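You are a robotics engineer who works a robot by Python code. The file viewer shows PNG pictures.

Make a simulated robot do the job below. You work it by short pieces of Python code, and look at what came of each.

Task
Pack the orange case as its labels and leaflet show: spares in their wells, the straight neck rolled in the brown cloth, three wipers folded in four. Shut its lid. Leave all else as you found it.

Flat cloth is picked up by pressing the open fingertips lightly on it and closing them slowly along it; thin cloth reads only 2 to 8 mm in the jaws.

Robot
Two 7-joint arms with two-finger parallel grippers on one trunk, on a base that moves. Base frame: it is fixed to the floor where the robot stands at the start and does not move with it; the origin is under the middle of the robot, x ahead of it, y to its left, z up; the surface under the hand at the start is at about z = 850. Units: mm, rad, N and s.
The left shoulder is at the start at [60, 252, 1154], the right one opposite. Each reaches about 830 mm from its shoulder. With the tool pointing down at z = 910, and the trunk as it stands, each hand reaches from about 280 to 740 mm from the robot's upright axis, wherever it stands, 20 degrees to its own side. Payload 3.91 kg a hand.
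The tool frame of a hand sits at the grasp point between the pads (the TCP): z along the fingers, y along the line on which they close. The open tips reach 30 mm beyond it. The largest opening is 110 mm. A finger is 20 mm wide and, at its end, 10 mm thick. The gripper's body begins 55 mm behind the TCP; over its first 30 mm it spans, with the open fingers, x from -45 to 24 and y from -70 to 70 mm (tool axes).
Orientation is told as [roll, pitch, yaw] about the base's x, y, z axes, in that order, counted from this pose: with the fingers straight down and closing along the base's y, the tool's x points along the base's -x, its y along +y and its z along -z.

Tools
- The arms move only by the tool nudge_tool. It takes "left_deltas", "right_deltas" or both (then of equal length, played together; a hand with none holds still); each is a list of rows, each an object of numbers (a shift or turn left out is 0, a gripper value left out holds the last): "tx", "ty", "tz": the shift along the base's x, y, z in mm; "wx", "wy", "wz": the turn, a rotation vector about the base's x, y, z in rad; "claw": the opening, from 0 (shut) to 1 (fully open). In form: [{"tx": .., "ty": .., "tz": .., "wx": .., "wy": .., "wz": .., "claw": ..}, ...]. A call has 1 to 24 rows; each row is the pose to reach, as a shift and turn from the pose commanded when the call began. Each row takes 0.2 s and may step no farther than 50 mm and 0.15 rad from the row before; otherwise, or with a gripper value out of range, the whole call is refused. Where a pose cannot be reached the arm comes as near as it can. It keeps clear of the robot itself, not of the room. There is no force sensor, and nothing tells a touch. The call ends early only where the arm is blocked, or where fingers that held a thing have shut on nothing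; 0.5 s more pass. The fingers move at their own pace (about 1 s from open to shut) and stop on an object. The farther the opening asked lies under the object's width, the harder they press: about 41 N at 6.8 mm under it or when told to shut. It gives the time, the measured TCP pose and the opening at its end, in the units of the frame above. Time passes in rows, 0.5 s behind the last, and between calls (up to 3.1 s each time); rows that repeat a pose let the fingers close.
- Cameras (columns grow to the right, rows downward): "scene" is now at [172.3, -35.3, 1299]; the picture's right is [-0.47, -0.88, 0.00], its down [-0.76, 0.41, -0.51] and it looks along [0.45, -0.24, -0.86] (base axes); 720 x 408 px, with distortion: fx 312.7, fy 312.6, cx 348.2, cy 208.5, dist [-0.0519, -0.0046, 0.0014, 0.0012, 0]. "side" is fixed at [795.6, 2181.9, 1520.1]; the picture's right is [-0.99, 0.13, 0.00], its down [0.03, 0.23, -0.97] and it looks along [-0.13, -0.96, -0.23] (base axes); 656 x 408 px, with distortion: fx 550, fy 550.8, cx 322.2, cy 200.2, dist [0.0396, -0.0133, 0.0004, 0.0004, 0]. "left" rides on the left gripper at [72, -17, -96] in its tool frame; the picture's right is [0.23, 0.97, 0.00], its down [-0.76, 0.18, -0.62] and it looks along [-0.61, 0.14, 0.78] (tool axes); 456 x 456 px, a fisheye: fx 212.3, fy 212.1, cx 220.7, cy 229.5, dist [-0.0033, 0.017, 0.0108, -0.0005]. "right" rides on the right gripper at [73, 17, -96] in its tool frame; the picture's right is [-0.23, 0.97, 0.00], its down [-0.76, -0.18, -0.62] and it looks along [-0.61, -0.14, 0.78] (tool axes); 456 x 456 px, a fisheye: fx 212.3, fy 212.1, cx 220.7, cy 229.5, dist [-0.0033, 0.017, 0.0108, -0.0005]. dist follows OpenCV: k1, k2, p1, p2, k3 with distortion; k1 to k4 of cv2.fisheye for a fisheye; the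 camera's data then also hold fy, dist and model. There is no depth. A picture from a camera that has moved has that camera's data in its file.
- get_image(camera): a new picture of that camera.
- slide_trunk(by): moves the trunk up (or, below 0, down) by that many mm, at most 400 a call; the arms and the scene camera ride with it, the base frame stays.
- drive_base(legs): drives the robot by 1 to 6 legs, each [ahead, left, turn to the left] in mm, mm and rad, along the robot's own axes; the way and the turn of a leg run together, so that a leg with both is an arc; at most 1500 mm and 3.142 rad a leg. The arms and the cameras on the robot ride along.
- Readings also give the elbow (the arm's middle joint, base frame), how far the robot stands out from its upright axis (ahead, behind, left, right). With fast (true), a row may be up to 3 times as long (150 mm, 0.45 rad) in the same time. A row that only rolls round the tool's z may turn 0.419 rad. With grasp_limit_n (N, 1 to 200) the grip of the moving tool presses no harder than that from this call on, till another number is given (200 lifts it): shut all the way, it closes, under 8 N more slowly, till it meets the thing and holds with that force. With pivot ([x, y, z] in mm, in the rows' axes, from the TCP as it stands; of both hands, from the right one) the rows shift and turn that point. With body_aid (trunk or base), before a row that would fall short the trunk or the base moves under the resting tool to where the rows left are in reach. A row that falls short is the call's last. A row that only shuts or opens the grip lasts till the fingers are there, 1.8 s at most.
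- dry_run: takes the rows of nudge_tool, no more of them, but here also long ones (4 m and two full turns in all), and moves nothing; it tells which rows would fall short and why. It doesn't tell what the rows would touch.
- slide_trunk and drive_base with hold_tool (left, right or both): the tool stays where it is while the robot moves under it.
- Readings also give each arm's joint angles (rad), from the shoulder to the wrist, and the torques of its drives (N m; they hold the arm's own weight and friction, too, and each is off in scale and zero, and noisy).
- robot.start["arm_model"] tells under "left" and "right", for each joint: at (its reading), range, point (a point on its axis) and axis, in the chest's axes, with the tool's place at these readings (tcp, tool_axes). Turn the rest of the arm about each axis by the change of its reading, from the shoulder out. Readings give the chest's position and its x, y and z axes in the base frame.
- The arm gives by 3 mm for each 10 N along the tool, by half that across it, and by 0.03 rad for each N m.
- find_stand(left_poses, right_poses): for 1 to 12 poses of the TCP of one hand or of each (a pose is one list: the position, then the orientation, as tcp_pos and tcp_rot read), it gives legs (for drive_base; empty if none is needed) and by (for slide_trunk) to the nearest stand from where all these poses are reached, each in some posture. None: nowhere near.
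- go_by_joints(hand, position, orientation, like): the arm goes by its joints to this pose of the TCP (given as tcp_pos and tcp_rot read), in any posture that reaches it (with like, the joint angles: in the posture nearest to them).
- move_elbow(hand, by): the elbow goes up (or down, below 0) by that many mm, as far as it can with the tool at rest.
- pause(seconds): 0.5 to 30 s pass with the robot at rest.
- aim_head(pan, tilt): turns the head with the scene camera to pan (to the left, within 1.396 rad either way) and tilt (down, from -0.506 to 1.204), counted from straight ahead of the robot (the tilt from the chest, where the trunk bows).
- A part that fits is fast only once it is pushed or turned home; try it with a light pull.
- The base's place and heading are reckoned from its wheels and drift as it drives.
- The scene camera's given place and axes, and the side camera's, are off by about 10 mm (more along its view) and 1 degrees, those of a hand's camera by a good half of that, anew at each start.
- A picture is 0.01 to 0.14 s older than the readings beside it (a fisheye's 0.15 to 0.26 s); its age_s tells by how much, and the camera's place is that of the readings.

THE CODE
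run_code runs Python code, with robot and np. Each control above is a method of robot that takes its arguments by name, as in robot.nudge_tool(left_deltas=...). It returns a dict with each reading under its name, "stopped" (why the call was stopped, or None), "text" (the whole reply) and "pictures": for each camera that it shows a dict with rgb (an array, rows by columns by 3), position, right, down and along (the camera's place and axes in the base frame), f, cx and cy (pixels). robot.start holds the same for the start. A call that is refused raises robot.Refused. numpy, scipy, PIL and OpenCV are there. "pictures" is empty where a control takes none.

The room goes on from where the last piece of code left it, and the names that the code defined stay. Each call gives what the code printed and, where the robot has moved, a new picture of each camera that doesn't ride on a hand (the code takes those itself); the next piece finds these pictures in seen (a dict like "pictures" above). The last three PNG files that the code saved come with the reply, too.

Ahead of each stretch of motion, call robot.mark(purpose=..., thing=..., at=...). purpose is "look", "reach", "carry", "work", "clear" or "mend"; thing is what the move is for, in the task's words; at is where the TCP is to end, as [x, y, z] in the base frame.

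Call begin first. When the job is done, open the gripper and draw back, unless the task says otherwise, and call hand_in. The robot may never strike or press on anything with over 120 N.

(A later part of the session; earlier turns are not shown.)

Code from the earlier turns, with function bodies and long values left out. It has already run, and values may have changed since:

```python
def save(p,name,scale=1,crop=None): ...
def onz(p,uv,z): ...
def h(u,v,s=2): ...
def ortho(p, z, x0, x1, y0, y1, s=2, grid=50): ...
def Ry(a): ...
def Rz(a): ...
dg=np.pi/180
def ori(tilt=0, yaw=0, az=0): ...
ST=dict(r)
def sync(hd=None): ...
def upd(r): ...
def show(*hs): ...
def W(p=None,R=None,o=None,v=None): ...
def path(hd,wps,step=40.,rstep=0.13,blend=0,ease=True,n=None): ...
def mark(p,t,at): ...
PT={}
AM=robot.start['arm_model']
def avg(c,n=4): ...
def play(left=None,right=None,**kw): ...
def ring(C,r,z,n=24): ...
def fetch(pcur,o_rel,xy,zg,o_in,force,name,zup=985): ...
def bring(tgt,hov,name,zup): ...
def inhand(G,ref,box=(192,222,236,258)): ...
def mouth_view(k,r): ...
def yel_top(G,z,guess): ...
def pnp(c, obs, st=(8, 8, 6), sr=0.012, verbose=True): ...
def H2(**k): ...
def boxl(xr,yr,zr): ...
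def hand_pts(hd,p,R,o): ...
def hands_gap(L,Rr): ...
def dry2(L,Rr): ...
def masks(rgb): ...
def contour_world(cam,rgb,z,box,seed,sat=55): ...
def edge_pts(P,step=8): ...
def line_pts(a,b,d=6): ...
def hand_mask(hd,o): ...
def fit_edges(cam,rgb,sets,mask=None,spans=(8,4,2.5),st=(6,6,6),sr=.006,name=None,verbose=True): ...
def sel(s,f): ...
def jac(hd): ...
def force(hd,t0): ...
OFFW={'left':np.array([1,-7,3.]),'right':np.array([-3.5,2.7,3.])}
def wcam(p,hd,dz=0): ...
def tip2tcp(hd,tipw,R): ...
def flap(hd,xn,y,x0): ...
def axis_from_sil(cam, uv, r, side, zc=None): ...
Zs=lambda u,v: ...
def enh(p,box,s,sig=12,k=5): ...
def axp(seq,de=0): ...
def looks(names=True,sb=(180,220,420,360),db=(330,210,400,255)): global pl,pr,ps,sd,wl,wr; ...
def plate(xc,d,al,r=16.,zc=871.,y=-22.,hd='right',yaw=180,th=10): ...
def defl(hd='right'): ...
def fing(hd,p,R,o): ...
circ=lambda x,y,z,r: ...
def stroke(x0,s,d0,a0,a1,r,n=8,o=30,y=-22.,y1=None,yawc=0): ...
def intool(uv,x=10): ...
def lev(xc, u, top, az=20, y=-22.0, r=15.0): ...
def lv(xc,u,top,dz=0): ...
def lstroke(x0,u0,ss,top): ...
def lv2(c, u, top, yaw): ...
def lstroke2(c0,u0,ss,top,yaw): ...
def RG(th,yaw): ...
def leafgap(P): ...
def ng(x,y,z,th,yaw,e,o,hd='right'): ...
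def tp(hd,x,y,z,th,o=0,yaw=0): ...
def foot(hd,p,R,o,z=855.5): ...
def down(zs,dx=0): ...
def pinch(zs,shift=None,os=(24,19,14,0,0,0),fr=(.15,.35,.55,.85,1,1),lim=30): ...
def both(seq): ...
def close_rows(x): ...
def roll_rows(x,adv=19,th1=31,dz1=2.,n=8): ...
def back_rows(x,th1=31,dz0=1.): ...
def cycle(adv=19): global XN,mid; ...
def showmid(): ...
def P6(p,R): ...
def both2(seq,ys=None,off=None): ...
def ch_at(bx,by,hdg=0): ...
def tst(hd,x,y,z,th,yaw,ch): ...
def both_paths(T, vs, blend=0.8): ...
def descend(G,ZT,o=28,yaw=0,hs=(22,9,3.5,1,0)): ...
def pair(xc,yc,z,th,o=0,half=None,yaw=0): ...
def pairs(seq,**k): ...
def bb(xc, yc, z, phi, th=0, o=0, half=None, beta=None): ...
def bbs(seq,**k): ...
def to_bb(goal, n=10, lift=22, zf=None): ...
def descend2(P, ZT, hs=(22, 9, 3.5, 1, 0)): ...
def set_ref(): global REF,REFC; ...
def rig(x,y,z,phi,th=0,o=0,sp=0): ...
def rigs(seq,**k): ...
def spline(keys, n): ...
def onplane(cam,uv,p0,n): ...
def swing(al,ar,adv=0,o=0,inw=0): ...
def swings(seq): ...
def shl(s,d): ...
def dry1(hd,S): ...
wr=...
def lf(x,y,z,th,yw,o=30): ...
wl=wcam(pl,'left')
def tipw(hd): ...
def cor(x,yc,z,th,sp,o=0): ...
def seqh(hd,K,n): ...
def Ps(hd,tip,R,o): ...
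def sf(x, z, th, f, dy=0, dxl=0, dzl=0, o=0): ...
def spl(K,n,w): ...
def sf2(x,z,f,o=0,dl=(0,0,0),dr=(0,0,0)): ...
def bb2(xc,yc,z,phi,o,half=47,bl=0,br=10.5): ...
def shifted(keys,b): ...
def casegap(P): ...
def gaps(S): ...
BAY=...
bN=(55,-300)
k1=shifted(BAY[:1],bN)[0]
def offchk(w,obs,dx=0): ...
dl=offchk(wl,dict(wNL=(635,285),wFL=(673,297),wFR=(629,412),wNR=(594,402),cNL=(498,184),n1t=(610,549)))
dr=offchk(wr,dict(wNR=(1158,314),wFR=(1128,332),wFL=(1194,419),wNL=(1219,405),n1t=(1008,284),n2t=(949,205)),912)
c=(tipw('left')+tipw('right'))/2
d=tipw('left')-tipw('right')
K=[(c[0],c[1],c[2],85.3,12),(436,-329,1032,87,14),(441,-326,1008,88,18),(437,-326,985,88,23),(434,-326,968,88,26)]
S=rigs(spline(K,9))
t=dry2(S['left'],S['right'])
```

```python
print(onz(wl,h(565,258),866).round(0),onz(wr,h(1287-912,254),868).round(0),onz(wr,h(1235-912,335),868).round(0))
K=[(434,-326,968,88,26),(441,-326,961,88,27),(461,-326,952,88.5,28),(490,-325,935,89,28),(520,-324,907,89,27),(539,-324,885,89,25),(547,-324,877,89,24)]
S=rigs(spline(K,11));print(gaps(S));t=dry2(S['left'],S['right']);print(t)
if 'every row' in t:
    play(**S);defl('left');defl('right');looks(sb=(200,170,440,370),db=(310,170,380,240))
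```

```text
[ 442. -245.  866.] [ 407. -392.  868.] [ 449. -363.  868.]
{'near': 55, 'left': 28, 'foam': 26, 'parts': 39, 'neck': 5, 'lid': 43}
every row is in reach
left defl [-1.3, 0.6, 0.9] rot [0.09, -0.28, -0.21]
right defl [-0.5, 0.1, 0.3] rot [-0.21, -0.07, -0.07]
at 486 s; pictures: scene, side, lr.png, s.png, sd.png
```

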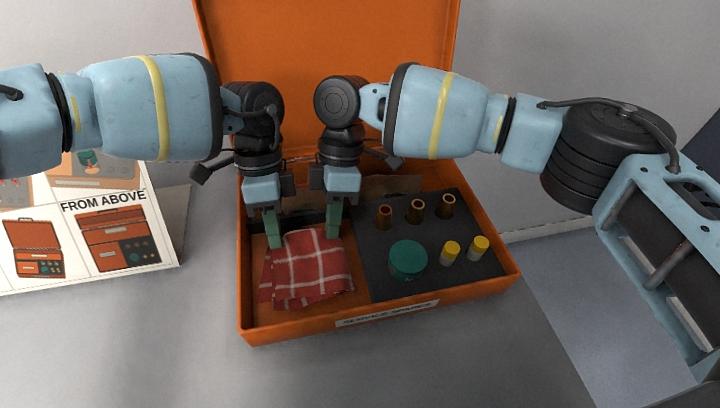

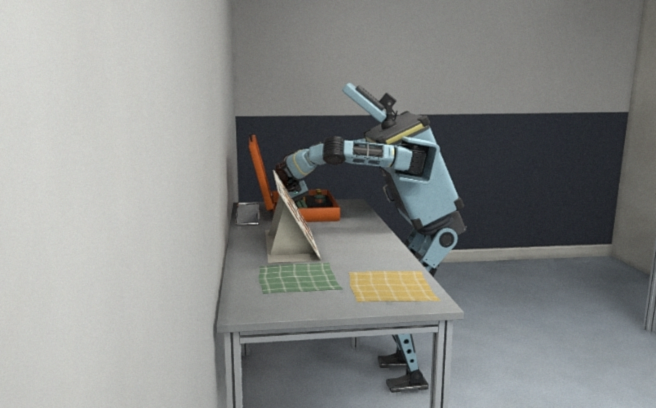

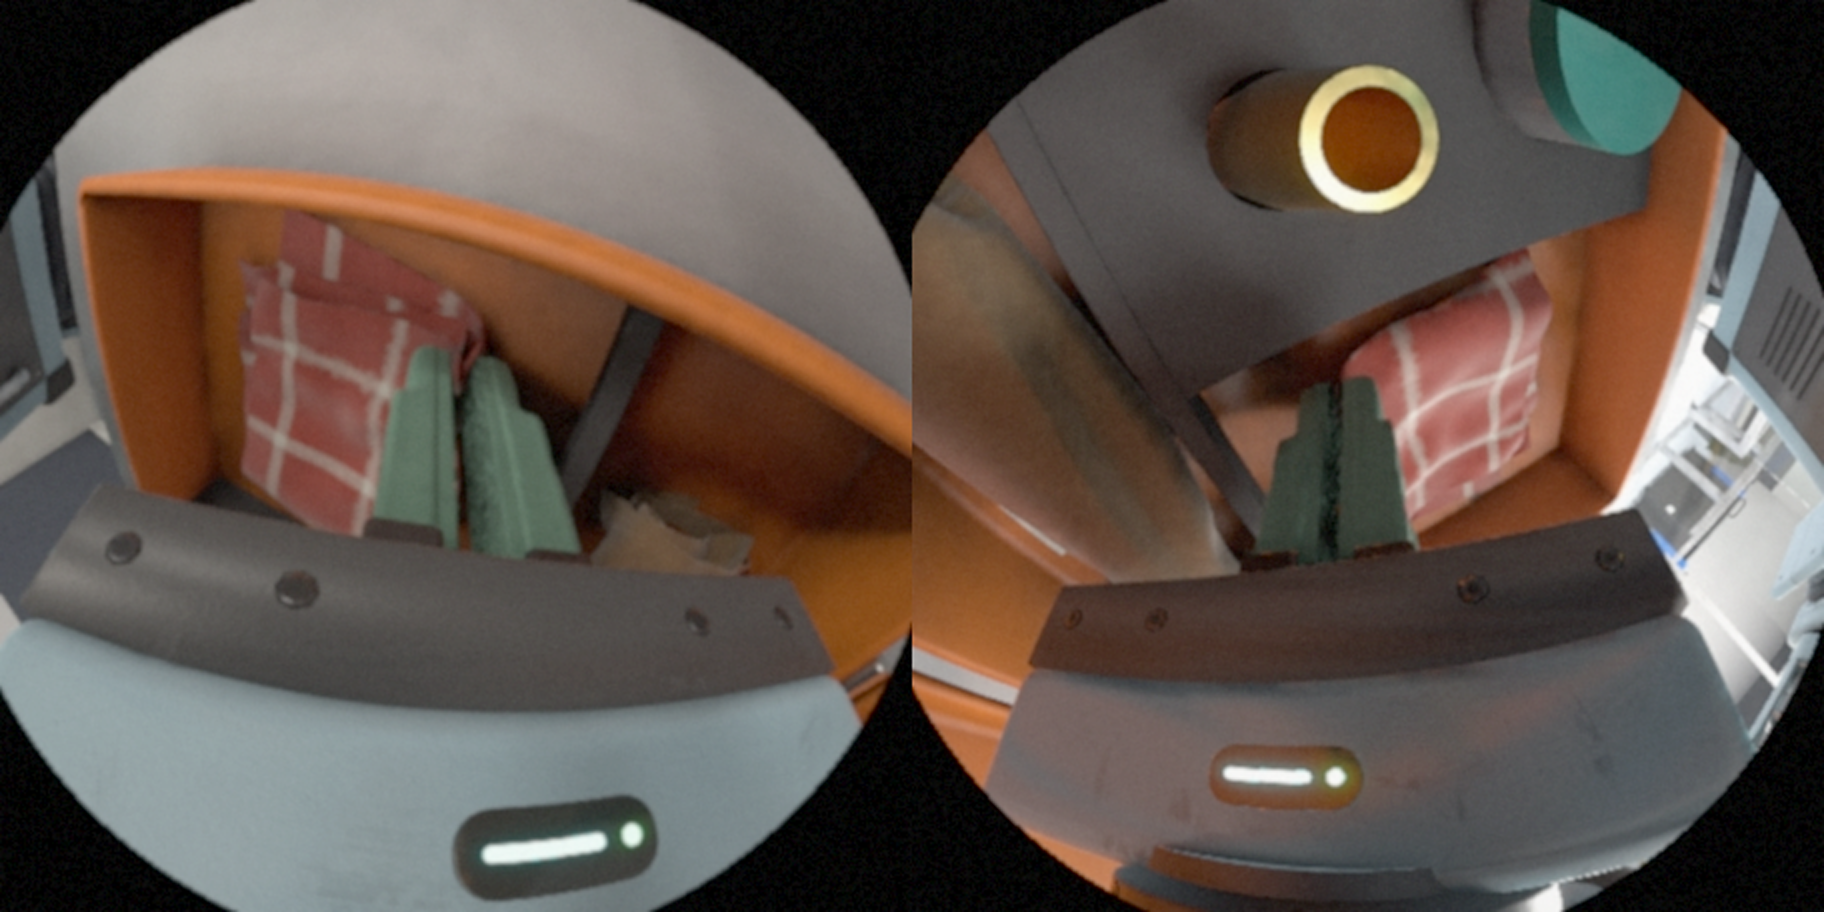

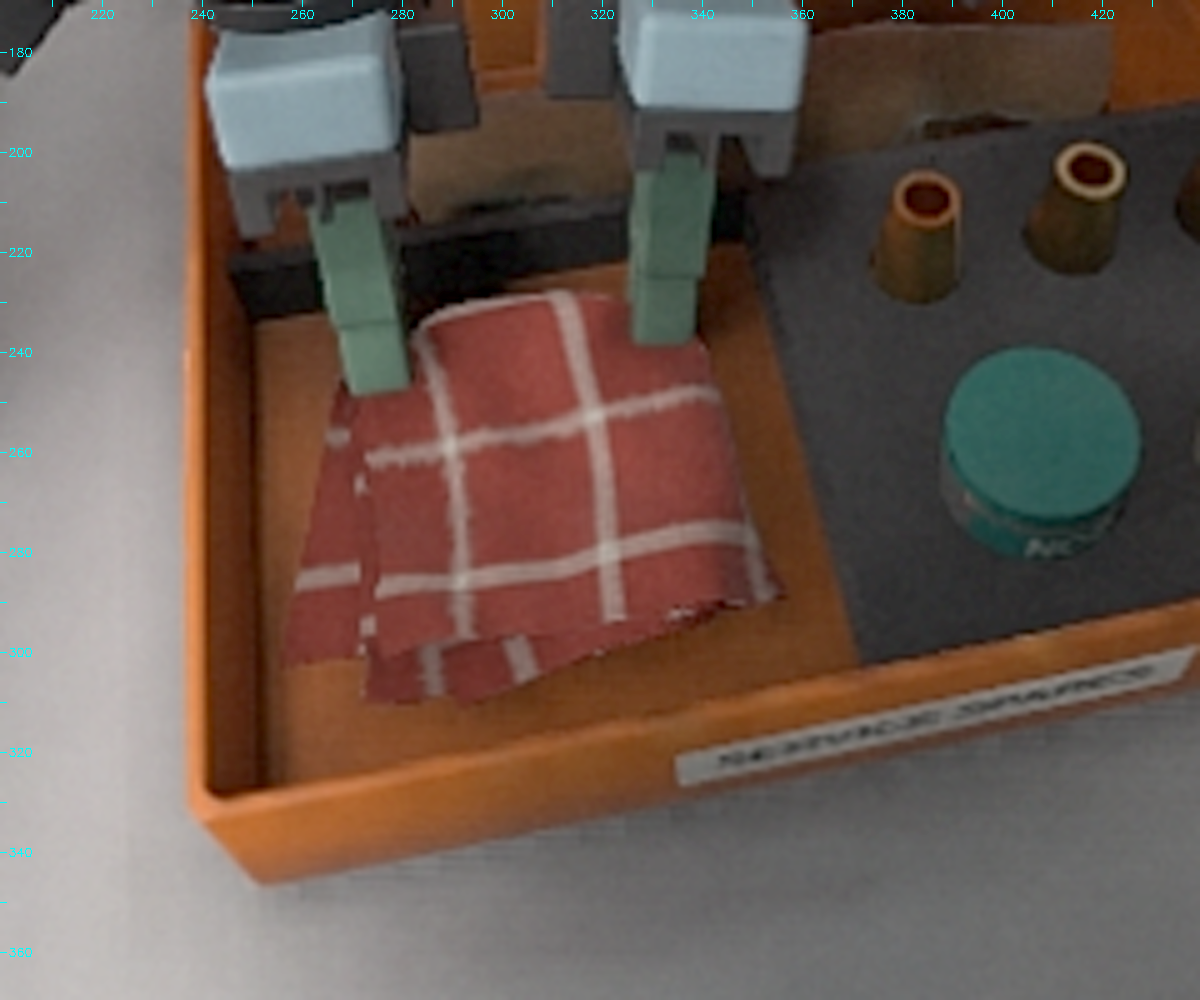

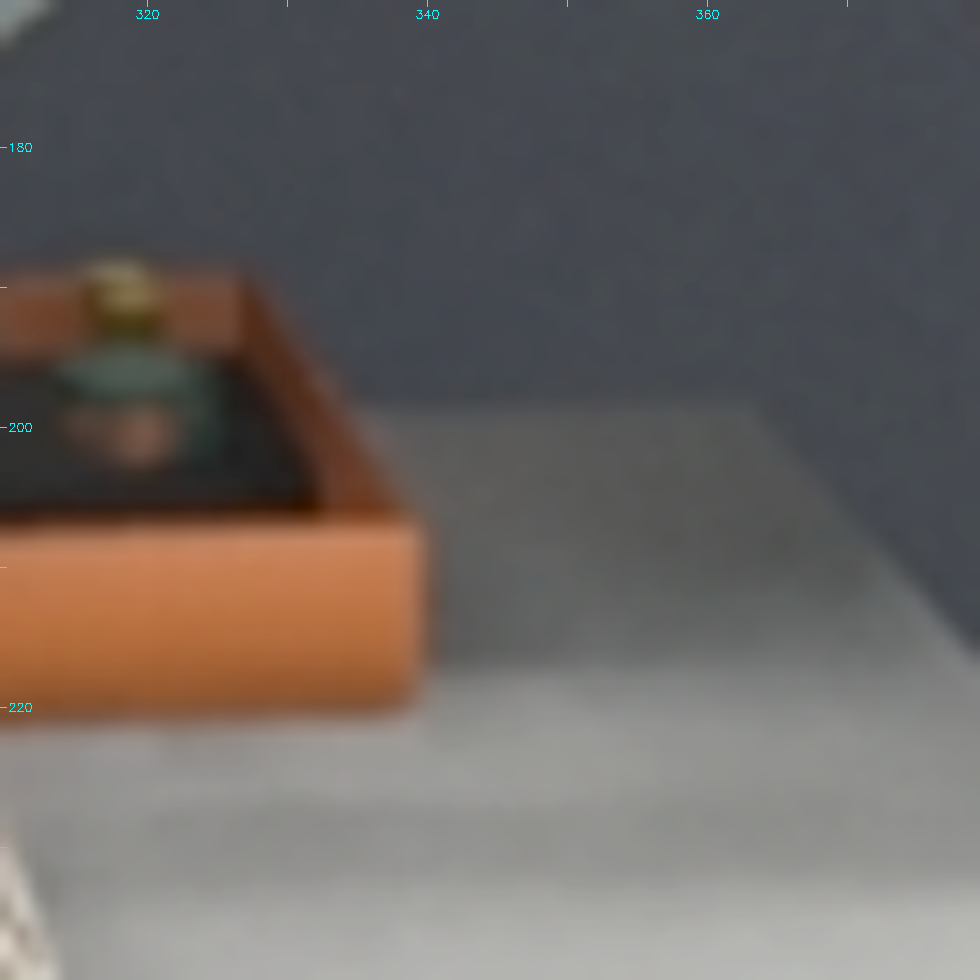

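```python
S=rigs([(547,-324,879,89,24,20),(549,-324,886,89,24,22),(555,-324,901,89,22,22),(558,-324,922,89,18,22),(552,-324,950,88,13,22),(535,-322,980,86,8,22),(520,-320,998,85,5,22)])
print(gaps(S));t=dry2(S['left'],S['right']);print(t)
if 'every row' in t:
    mark('clear','red wiper',S['left'][-1][0])
    play(**S);looks(sb=(200,170,440,370),db=(310,170,380,240))
    save(np.hstack([ortho(c,866,390,600,-430,-215,3) for c in(wl,wr)]),'a.png')
```

```text
{'near': 124, 'left': 29, 'foam': 25, 'parts': 40, 'neck': 0, 'lid': 44}
every row is in reach
at 488 s; pictures: scene, side, s.png, sd.png, a.png
```

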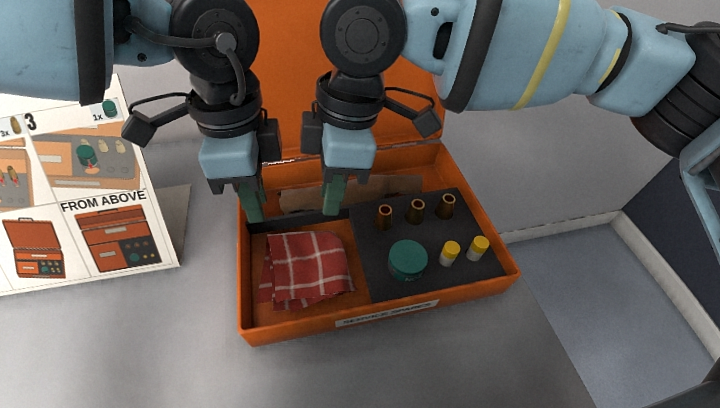

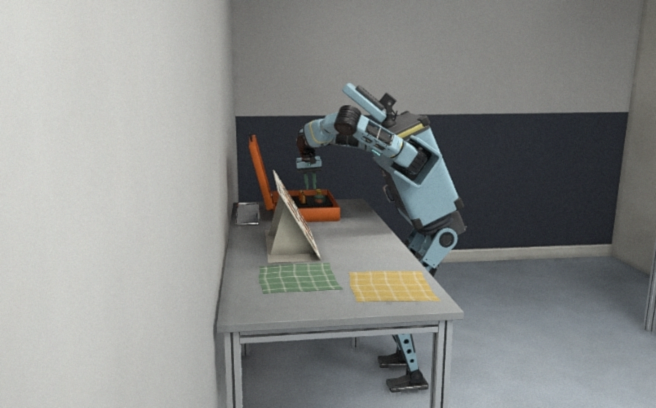

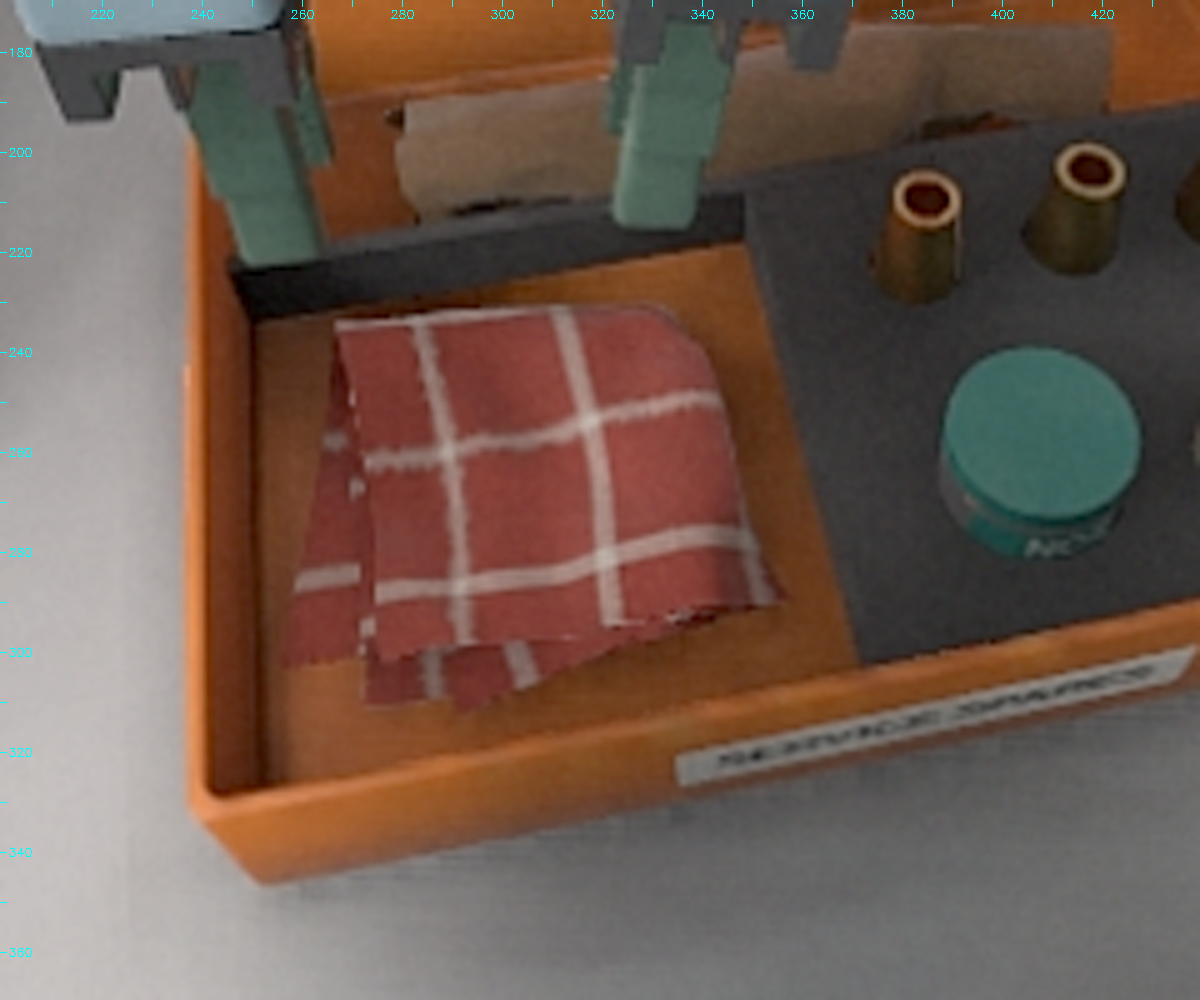

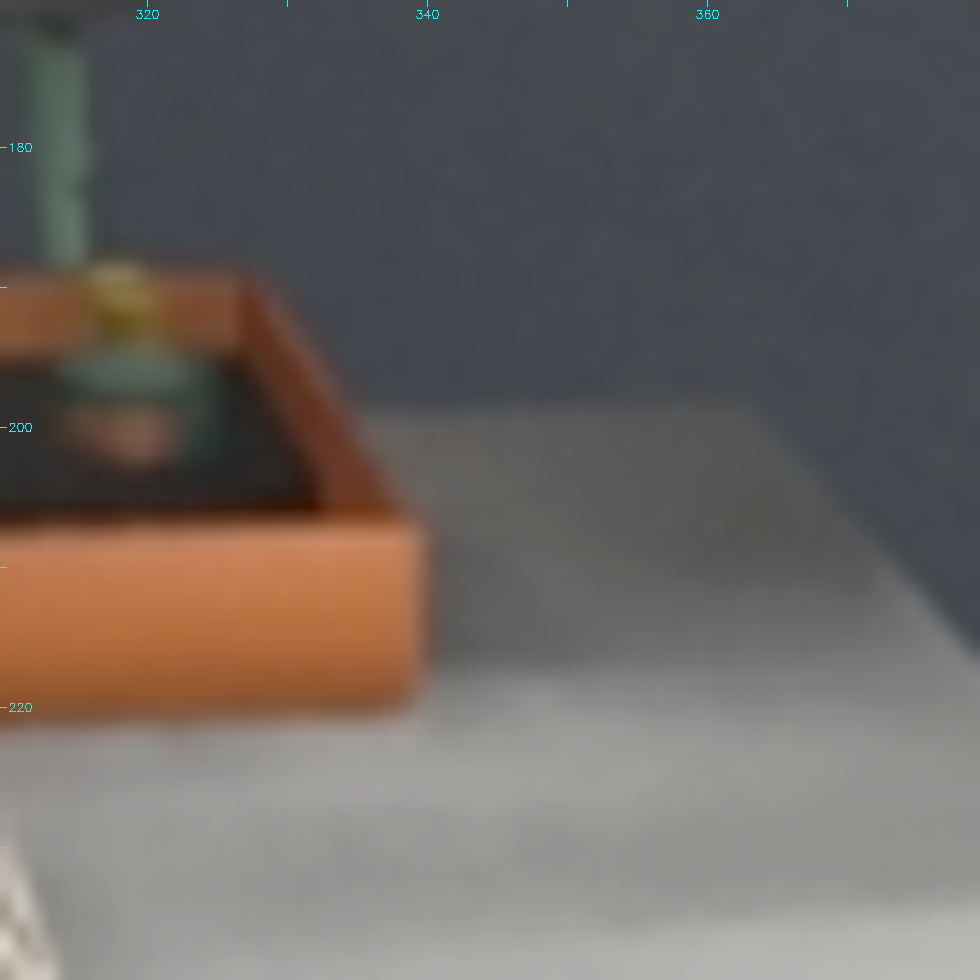

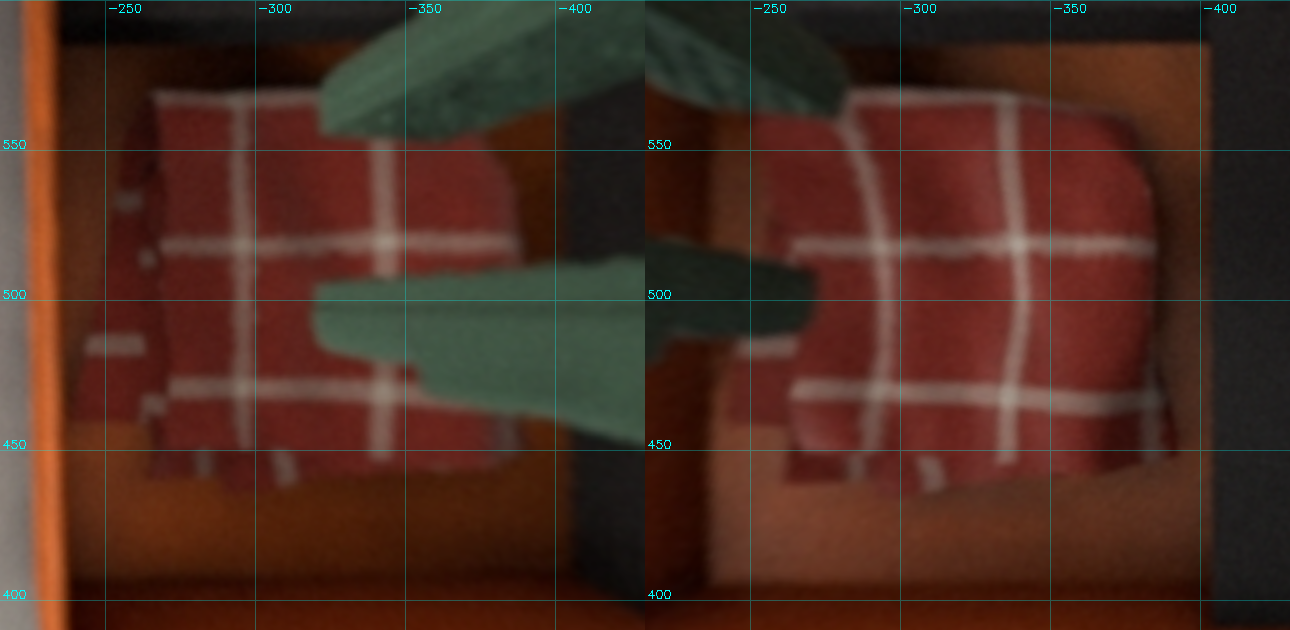

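```python
pl=avg('left',12);pr=avg('right',12);ps=avg('scene',10);wl=wcam(pl,'left');wr=wcam(pr,'right')
def enh(im,g=2.0):
    x=(im/255.)**(1/g);x=np.clip((x-x.min())/(np.percentile(x,99.5)-x.min()),0,1);return (255*x).astype(np.uint8)
save(enh(np.hstack([ortho(c,866,410,590,-410,-225,4.5,grid=0) for c in(wl,wr)])),'a.png')
save(enh(ps['rgb'][222:325,245:370],1.3),'b.png',10)
```

```text
at 488 s; pictures: a.png, b.png
```

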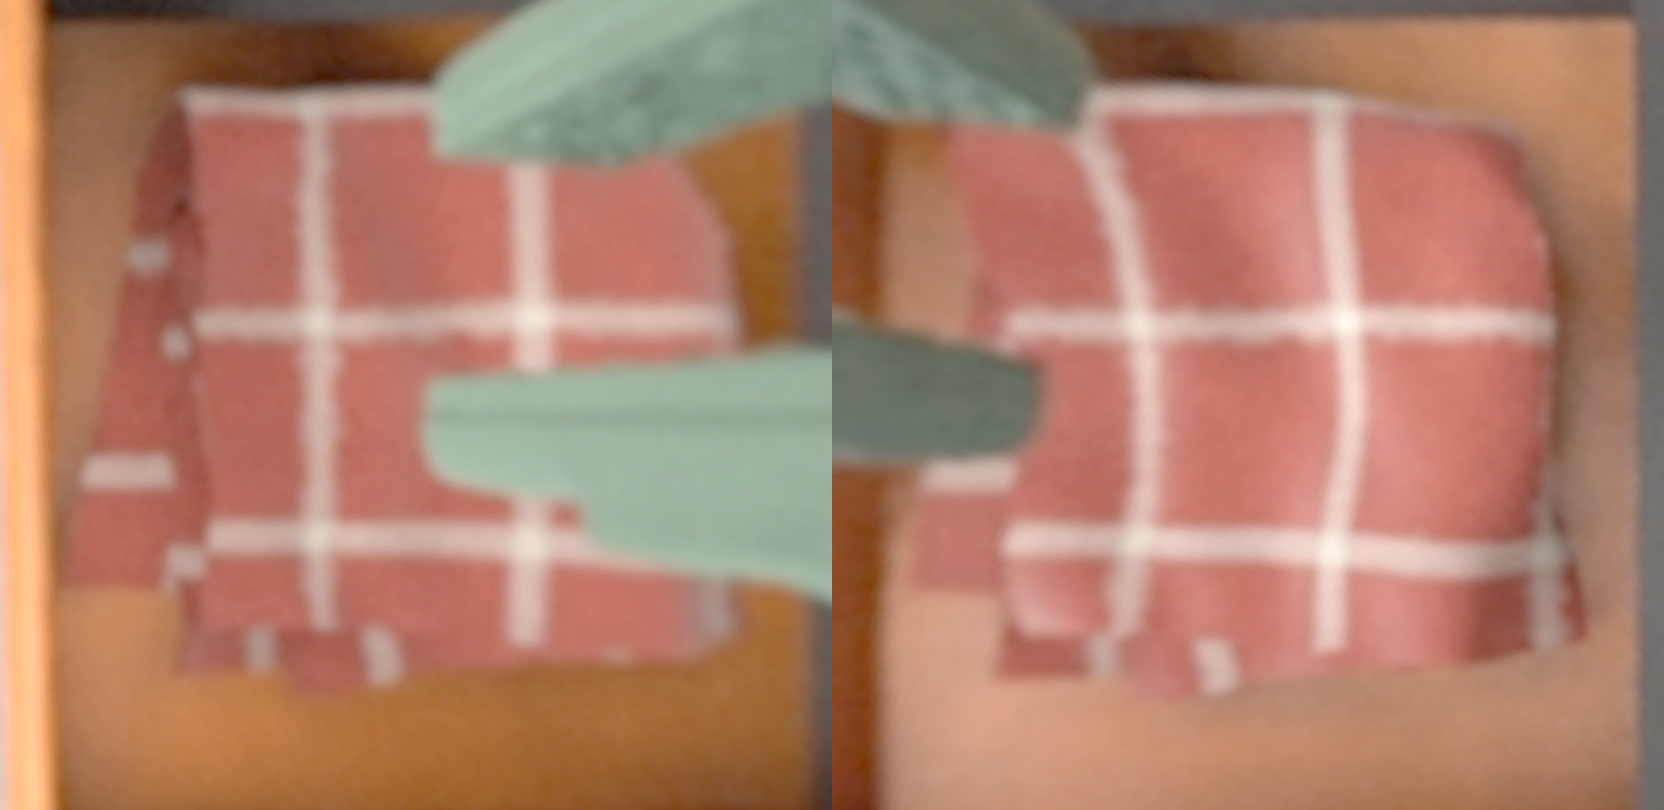

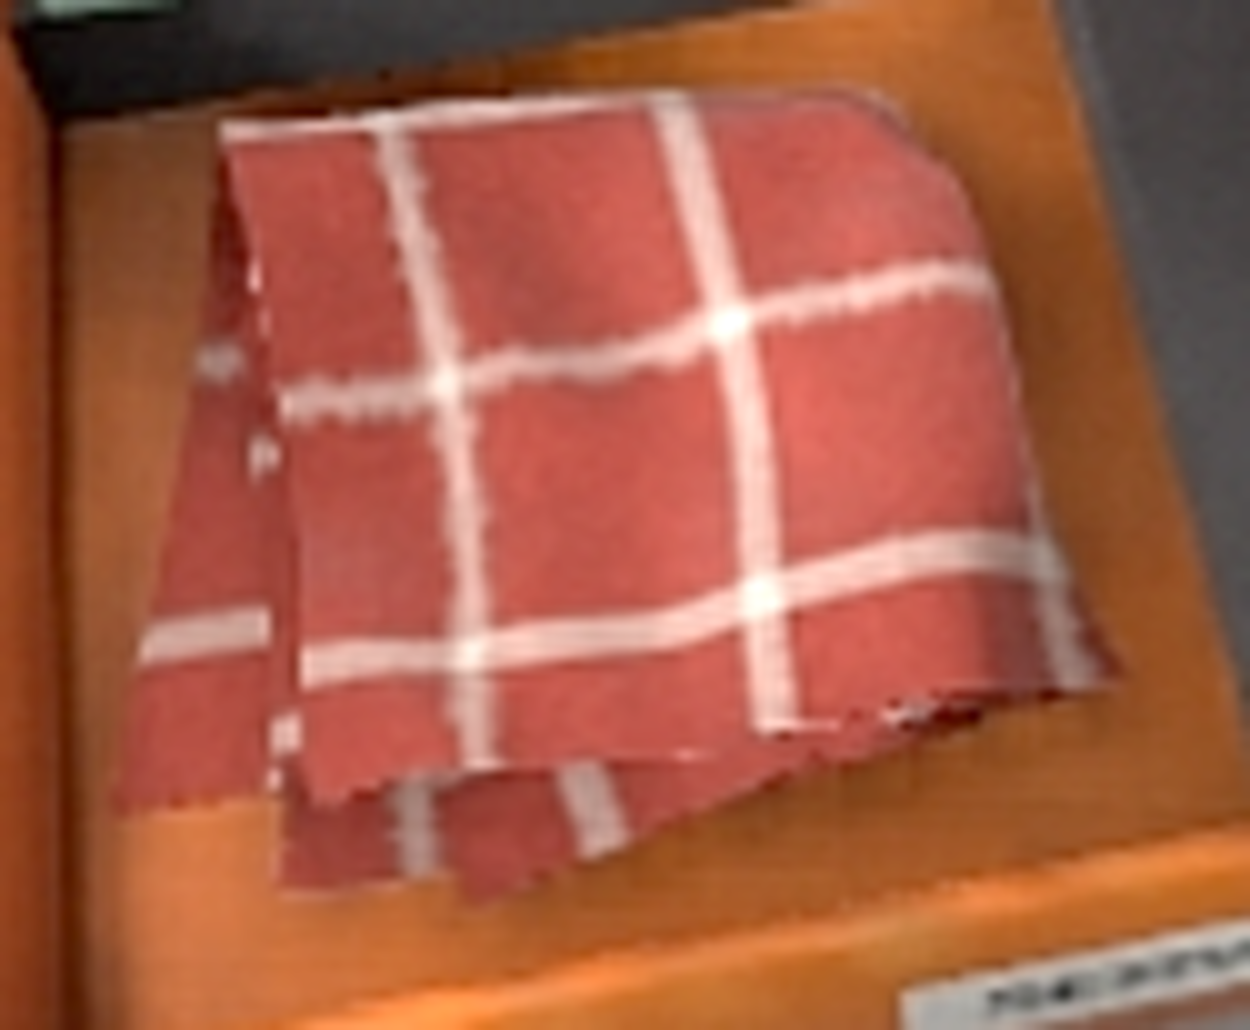

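```python
RT=Ry(6*dg)@ori(0,90)
Rr=path('right',[W(*Ps('right',(470,-335,965),RT,0),v=35),W(*Ps('right',(431,-303,905),RT,0),v=30),W(*Ps('right',(430,-303,872),RT,0),v=16)],blend=.7)
n=len(Rr)
L=path('left',[W(*Ps('left',(480,-170,1000),ori(0,255),34),v=30),W(*Ps('left',(465,-150,1000),ori(0,255),34),v=8)],blend=.7,n=n)
print(n,len(L),hands_gap(L,Rr),gaps({'left':L,'right':Rr}));t=dry2(L,Rr);print(t)
if 'every row' in t:
    mark('work','red wiper',Rr[-1][0])
    play(left=L,right=Rr);defl('right')
    pr=avg('right',10);wr=wcam(pr,'right');ps=avg('scene',4)
    a=ortho(wr,862,410,510,-370,-225,8,grid=10);save(enh(a),'a.png');save(enh(ps['rgb'][222:345,235:380],1.3),'b.png',8)
```

```text
8 8 [25, 30, 37, 51, 52, 54, 59, 62] {'near': 14, 'left': 46, 'foam': 92, 'parts': 70, 'neck': 99, 'lid': 146}
every row is in reach
right defl [-1.4, 0.7, 0.3] rot [-0.0, 0.02, 0.18]
at 490 s; pictures: scene, side, a.png, b.png
```

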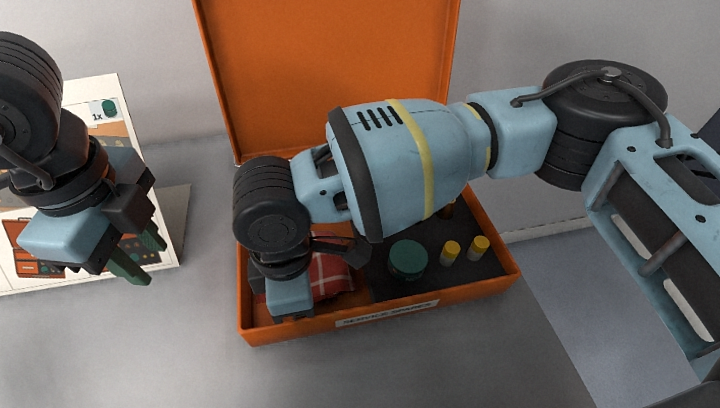

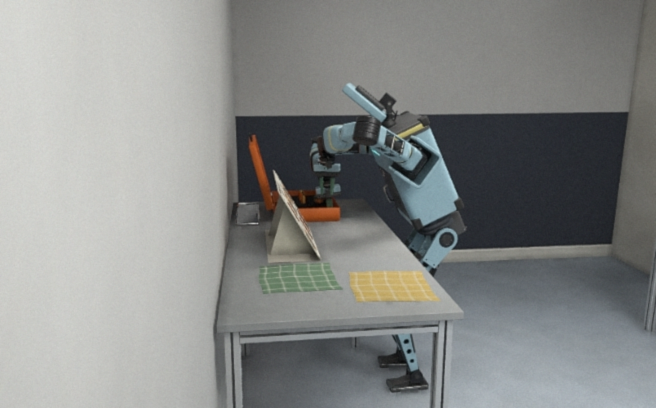

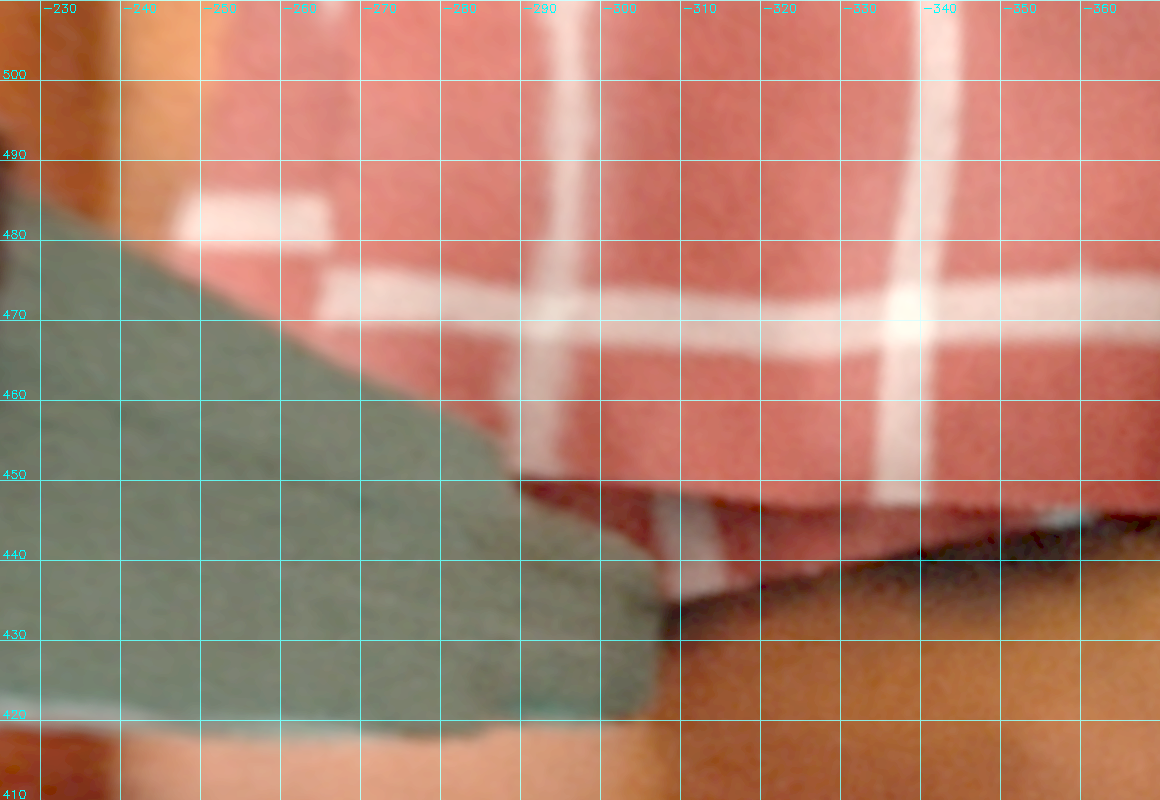

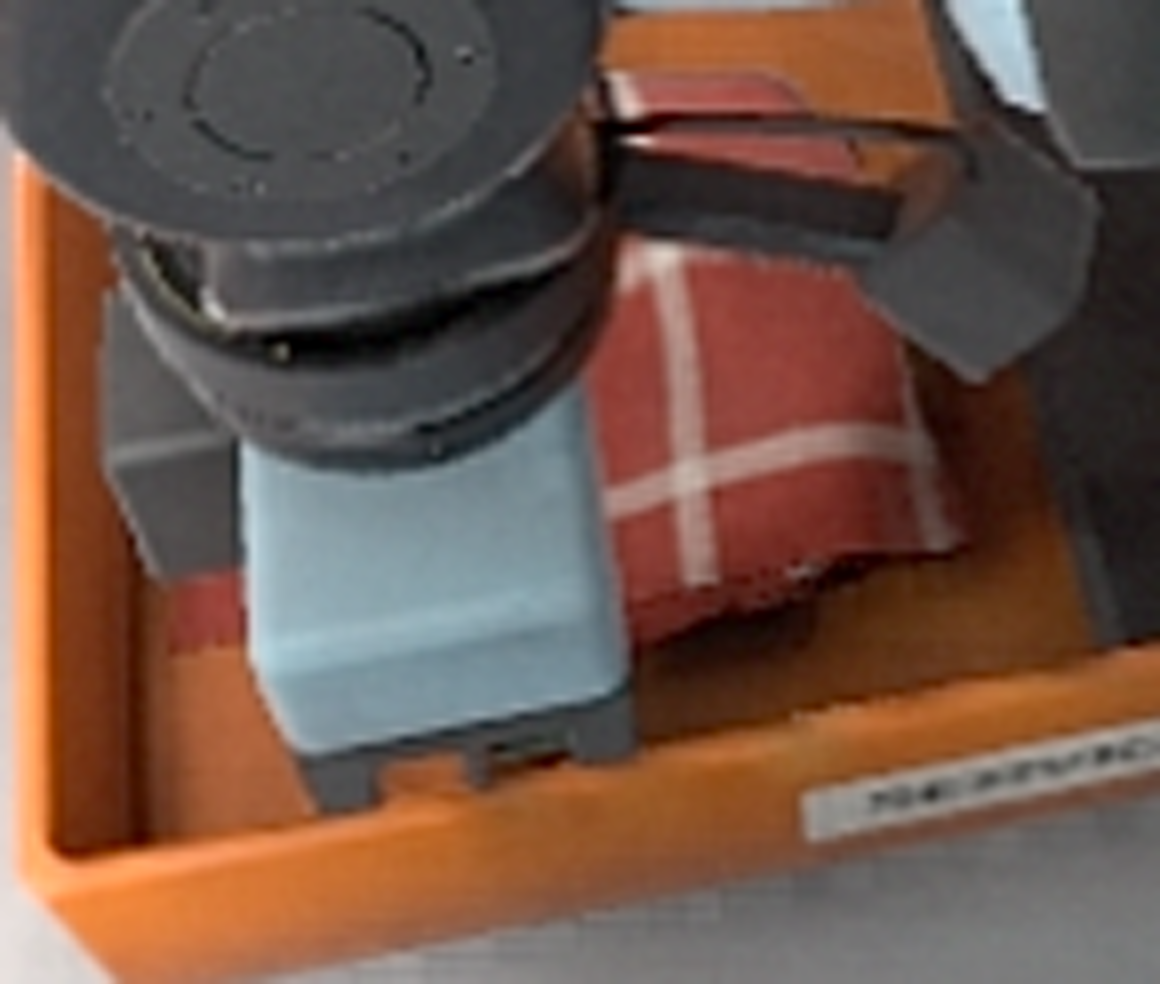

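```python
play(right=[Ps('right',(431.5,-303,z),RT,0) for z in (865,862,860.7)]);defl('right')
pr=avg('right',10);wr=wcam(pr,'right');a0=enh(ortho(wr,862,410,520,-400,-225,4.5,grid=10));save(a0,'a.png')
```

```text
right defl [-0.6, 0.3, 2.5] rot [0.0, -0.1, 0.18]
at 491 s; pictures: scene, side, a.png
```

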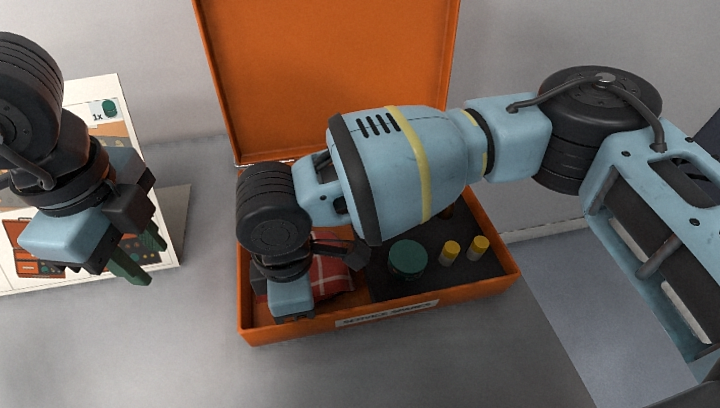

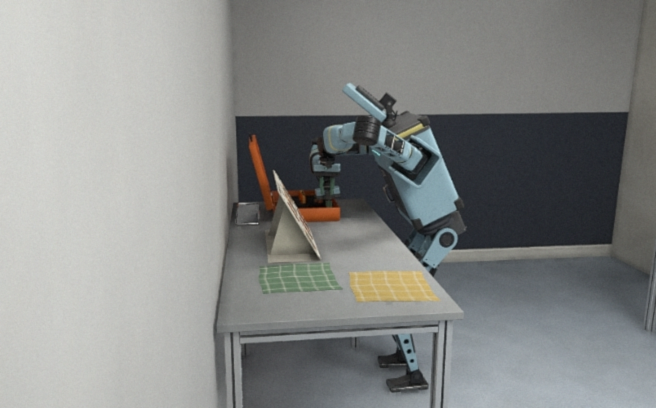

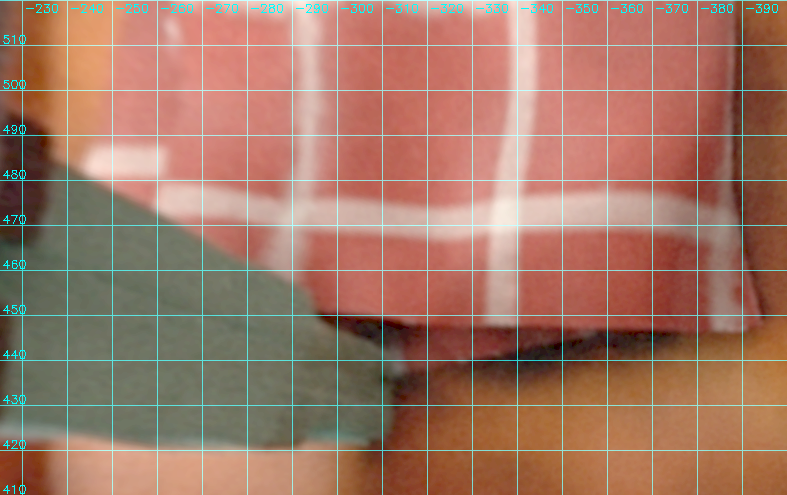

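```python
play(right=[Ps('right',p,RT,0) for p in [(431,-301,861.5),(430.5,-296,861.6),(430,-290,861.6),(429.5,-285,861.6),(429,-282,861.8),(428,-282,868),(427,-285,885),(430,-292,912)]]);defl('right')
pr=avg('right',10);wr=wcam(pr,'right');pl=avg('left',8);wl=wcam(pl,'left');ps=avg('scene',4)
save(enh(np.hstack([ortho(c,865,410,590,-410,-225,4.5,grid=25) for c in(wl,wr)])),'a.png')
```

```text
right defl [-1.1, 0.0, 1.0] rot [0.11, 0.02, 0.18]
at 493 s; pictures: scene, side, a.png
```

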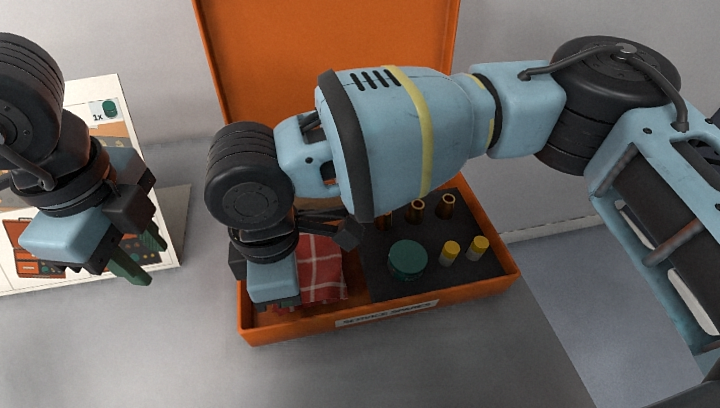

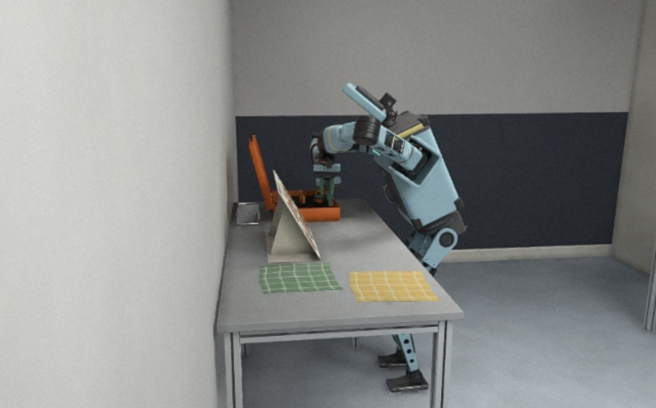

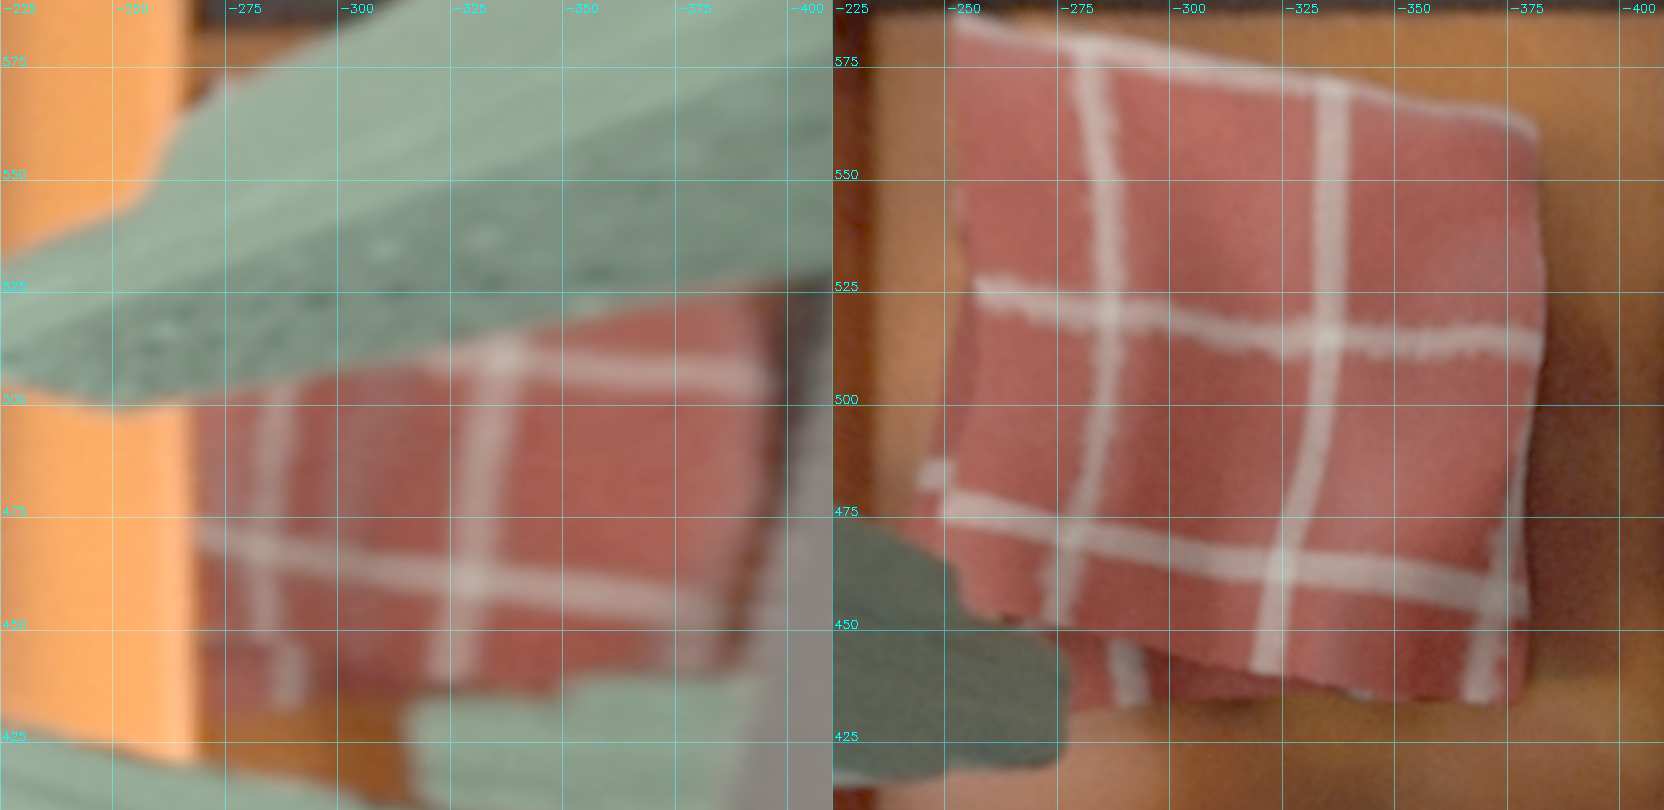

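```python
def pr2(xc,yc,z,th,o=0,half=108,yaw=0,yl=270):
    out={}
    for hd,s,yw in(('left',1,yl),('right',-1,90)):
        R=Rz(yaw*dg)@Ry(th*dg)@ori(0,yw)
        out[hd]=Ps(hd,(xc-s*half*np.sin(yaw*dg),yc+s*half*np.cos(yaw*dg),z),R,o)
    return out
def pr2s(seq,**k):
    L=[pr2(*a,**k) for a in seq];return {hd:[l[hd] for l in L] for hd in('left','right')}
bn=np.array(ST['robot x, y, heading'][:2]);print(bn)
LAY=[(350,565,1000,0),(350,565,858,0),(350,565,990,0),(476,565,976,-10),(417,565,929,-18),(369,565,887,-24),(340,565,868,-25)]
for b in [(-50,565),(-90,565),(-120,565),(-90,620)]:
    d=np.array(b)-bn
    S=pr2s([(x-d[0],y-d[1],z,th,34) for x,y,z,th in LAY],yaw=-3.7)
    print(b,dry2(S['left'],S['right']).replace('\n',' | ')[:400])
print(AM['left']['range'])
```

```text
[  59.2 -309.1]
(-50, 565) every row is in reach
(-90, 565) every row is in reach
(-120, 565) every row is in reach
(-90, 620) every row is in reach
[[-1.15192, 2.96706], [-0.40143, 2.56563], [-2.56563, 2.56563], [0.03491, 2.51327], [-2.86234, 2.86234], [-2.00713, 2.00713], [-3.00197, 3.00197]]
at 493 s; pictures: scene, side
```

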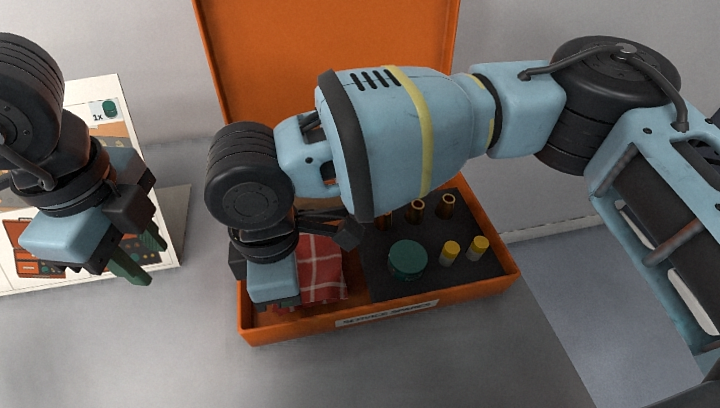

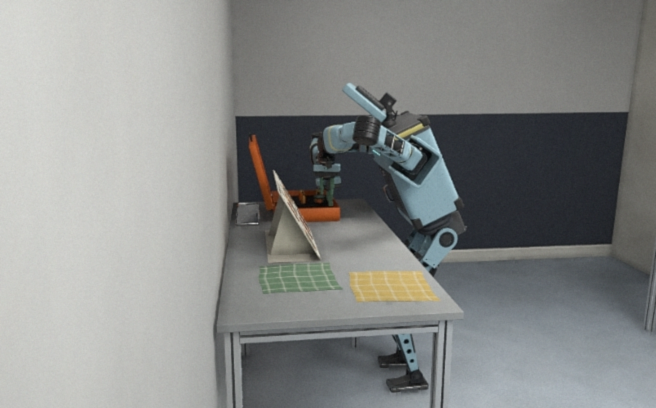

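```python
bN=(-70,565);d=np.array(bN)-bn
g=pr2(352-d[0],565-d[1],962,0,36,yaw=-3.7)
Rr=path('right',[W(*Ps('right',(438,-315,955),ori(0,89),15),v=30),W(*g['right'],v=35)],blend=.8)
L=path('left',[W(*g['left'],v=15)],n=len(Rr))
print(len(L),len(Rr),hands_gap(L,Rr),gaps({'left':L,'right':Rr}));t=dry2(L,Rr);print(t)
if 'every row' in t:
    mark('reach','yellow wiper',[352,565,885])
    if play(left=L,right=Rr):
        ps=avg('scene',6);save(enh(ps['rgb'][205:345,235:380],1.3),'b.png',7)
        hb=ST['robot x, y, heading'];d=Rz(-hb[2])@np.array([bN[0]-hb[0],bN[1]-hb[1],0])
        r=upd(robot.drive_base(legs=[[float(d[0]),float(d[1]),float(-hb[2])]]));sync()
    show();pl=avg('left',4);pr=avg('right',4);wl=wcam(pl,'left');wr=wcam(pr,'right')
    im=np.hstack([pl['rgb'],pr['rgb']]);save((255*(im/255.)**(1/1.5)).astype(np.uint8),'lr.png',2)
    save(np.hstack([ortho(c,855.5,180,800,300,740,1.6) for c in(wl,wr)]),'a.png')
```

```text
6 6 [58, 65, 73, 89, 108, 119] {'near': 21, 'left': 47, 'foam': 70, 'parts': 32, 'neck': 91, 'lid': 175}
every row is in reach
left pos [360.7, 708.6, 989.3] rot [0.004, -0.005, -1.628] open 36.3 elb [256.9, 978.2, 1291.9] 
   q [2.508, 0.497, -2.098, 1.993, -1.253, 1.159, 2.815] tq [15.56, 2.27, 6.61, -2.76, 0.22, -0.31, -0.5] 
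   cmd [360.7 708.6 989.3]
right pos [352.7, 485.9, 991.4] rot [0.0, -0.002, 1.52] open 35.9 elb [285.1, 184.9, 1200.1] 
   q [2.157, 0.564, -1.672, 2.011, 1.681, -1.497, -0.073] tq [14.47, 0.03, 8.55, -0.43, -0.05, -0.06, -0.06] 
   cmd [352.7 485.9 991.4]
t 502.7 stopped None base [-75.4, 587.6, 0.01] chest [-31.7, 586.1, 1166.0]
at 503 s; pictures: scene, side, b.png, lr.png, a.png
```

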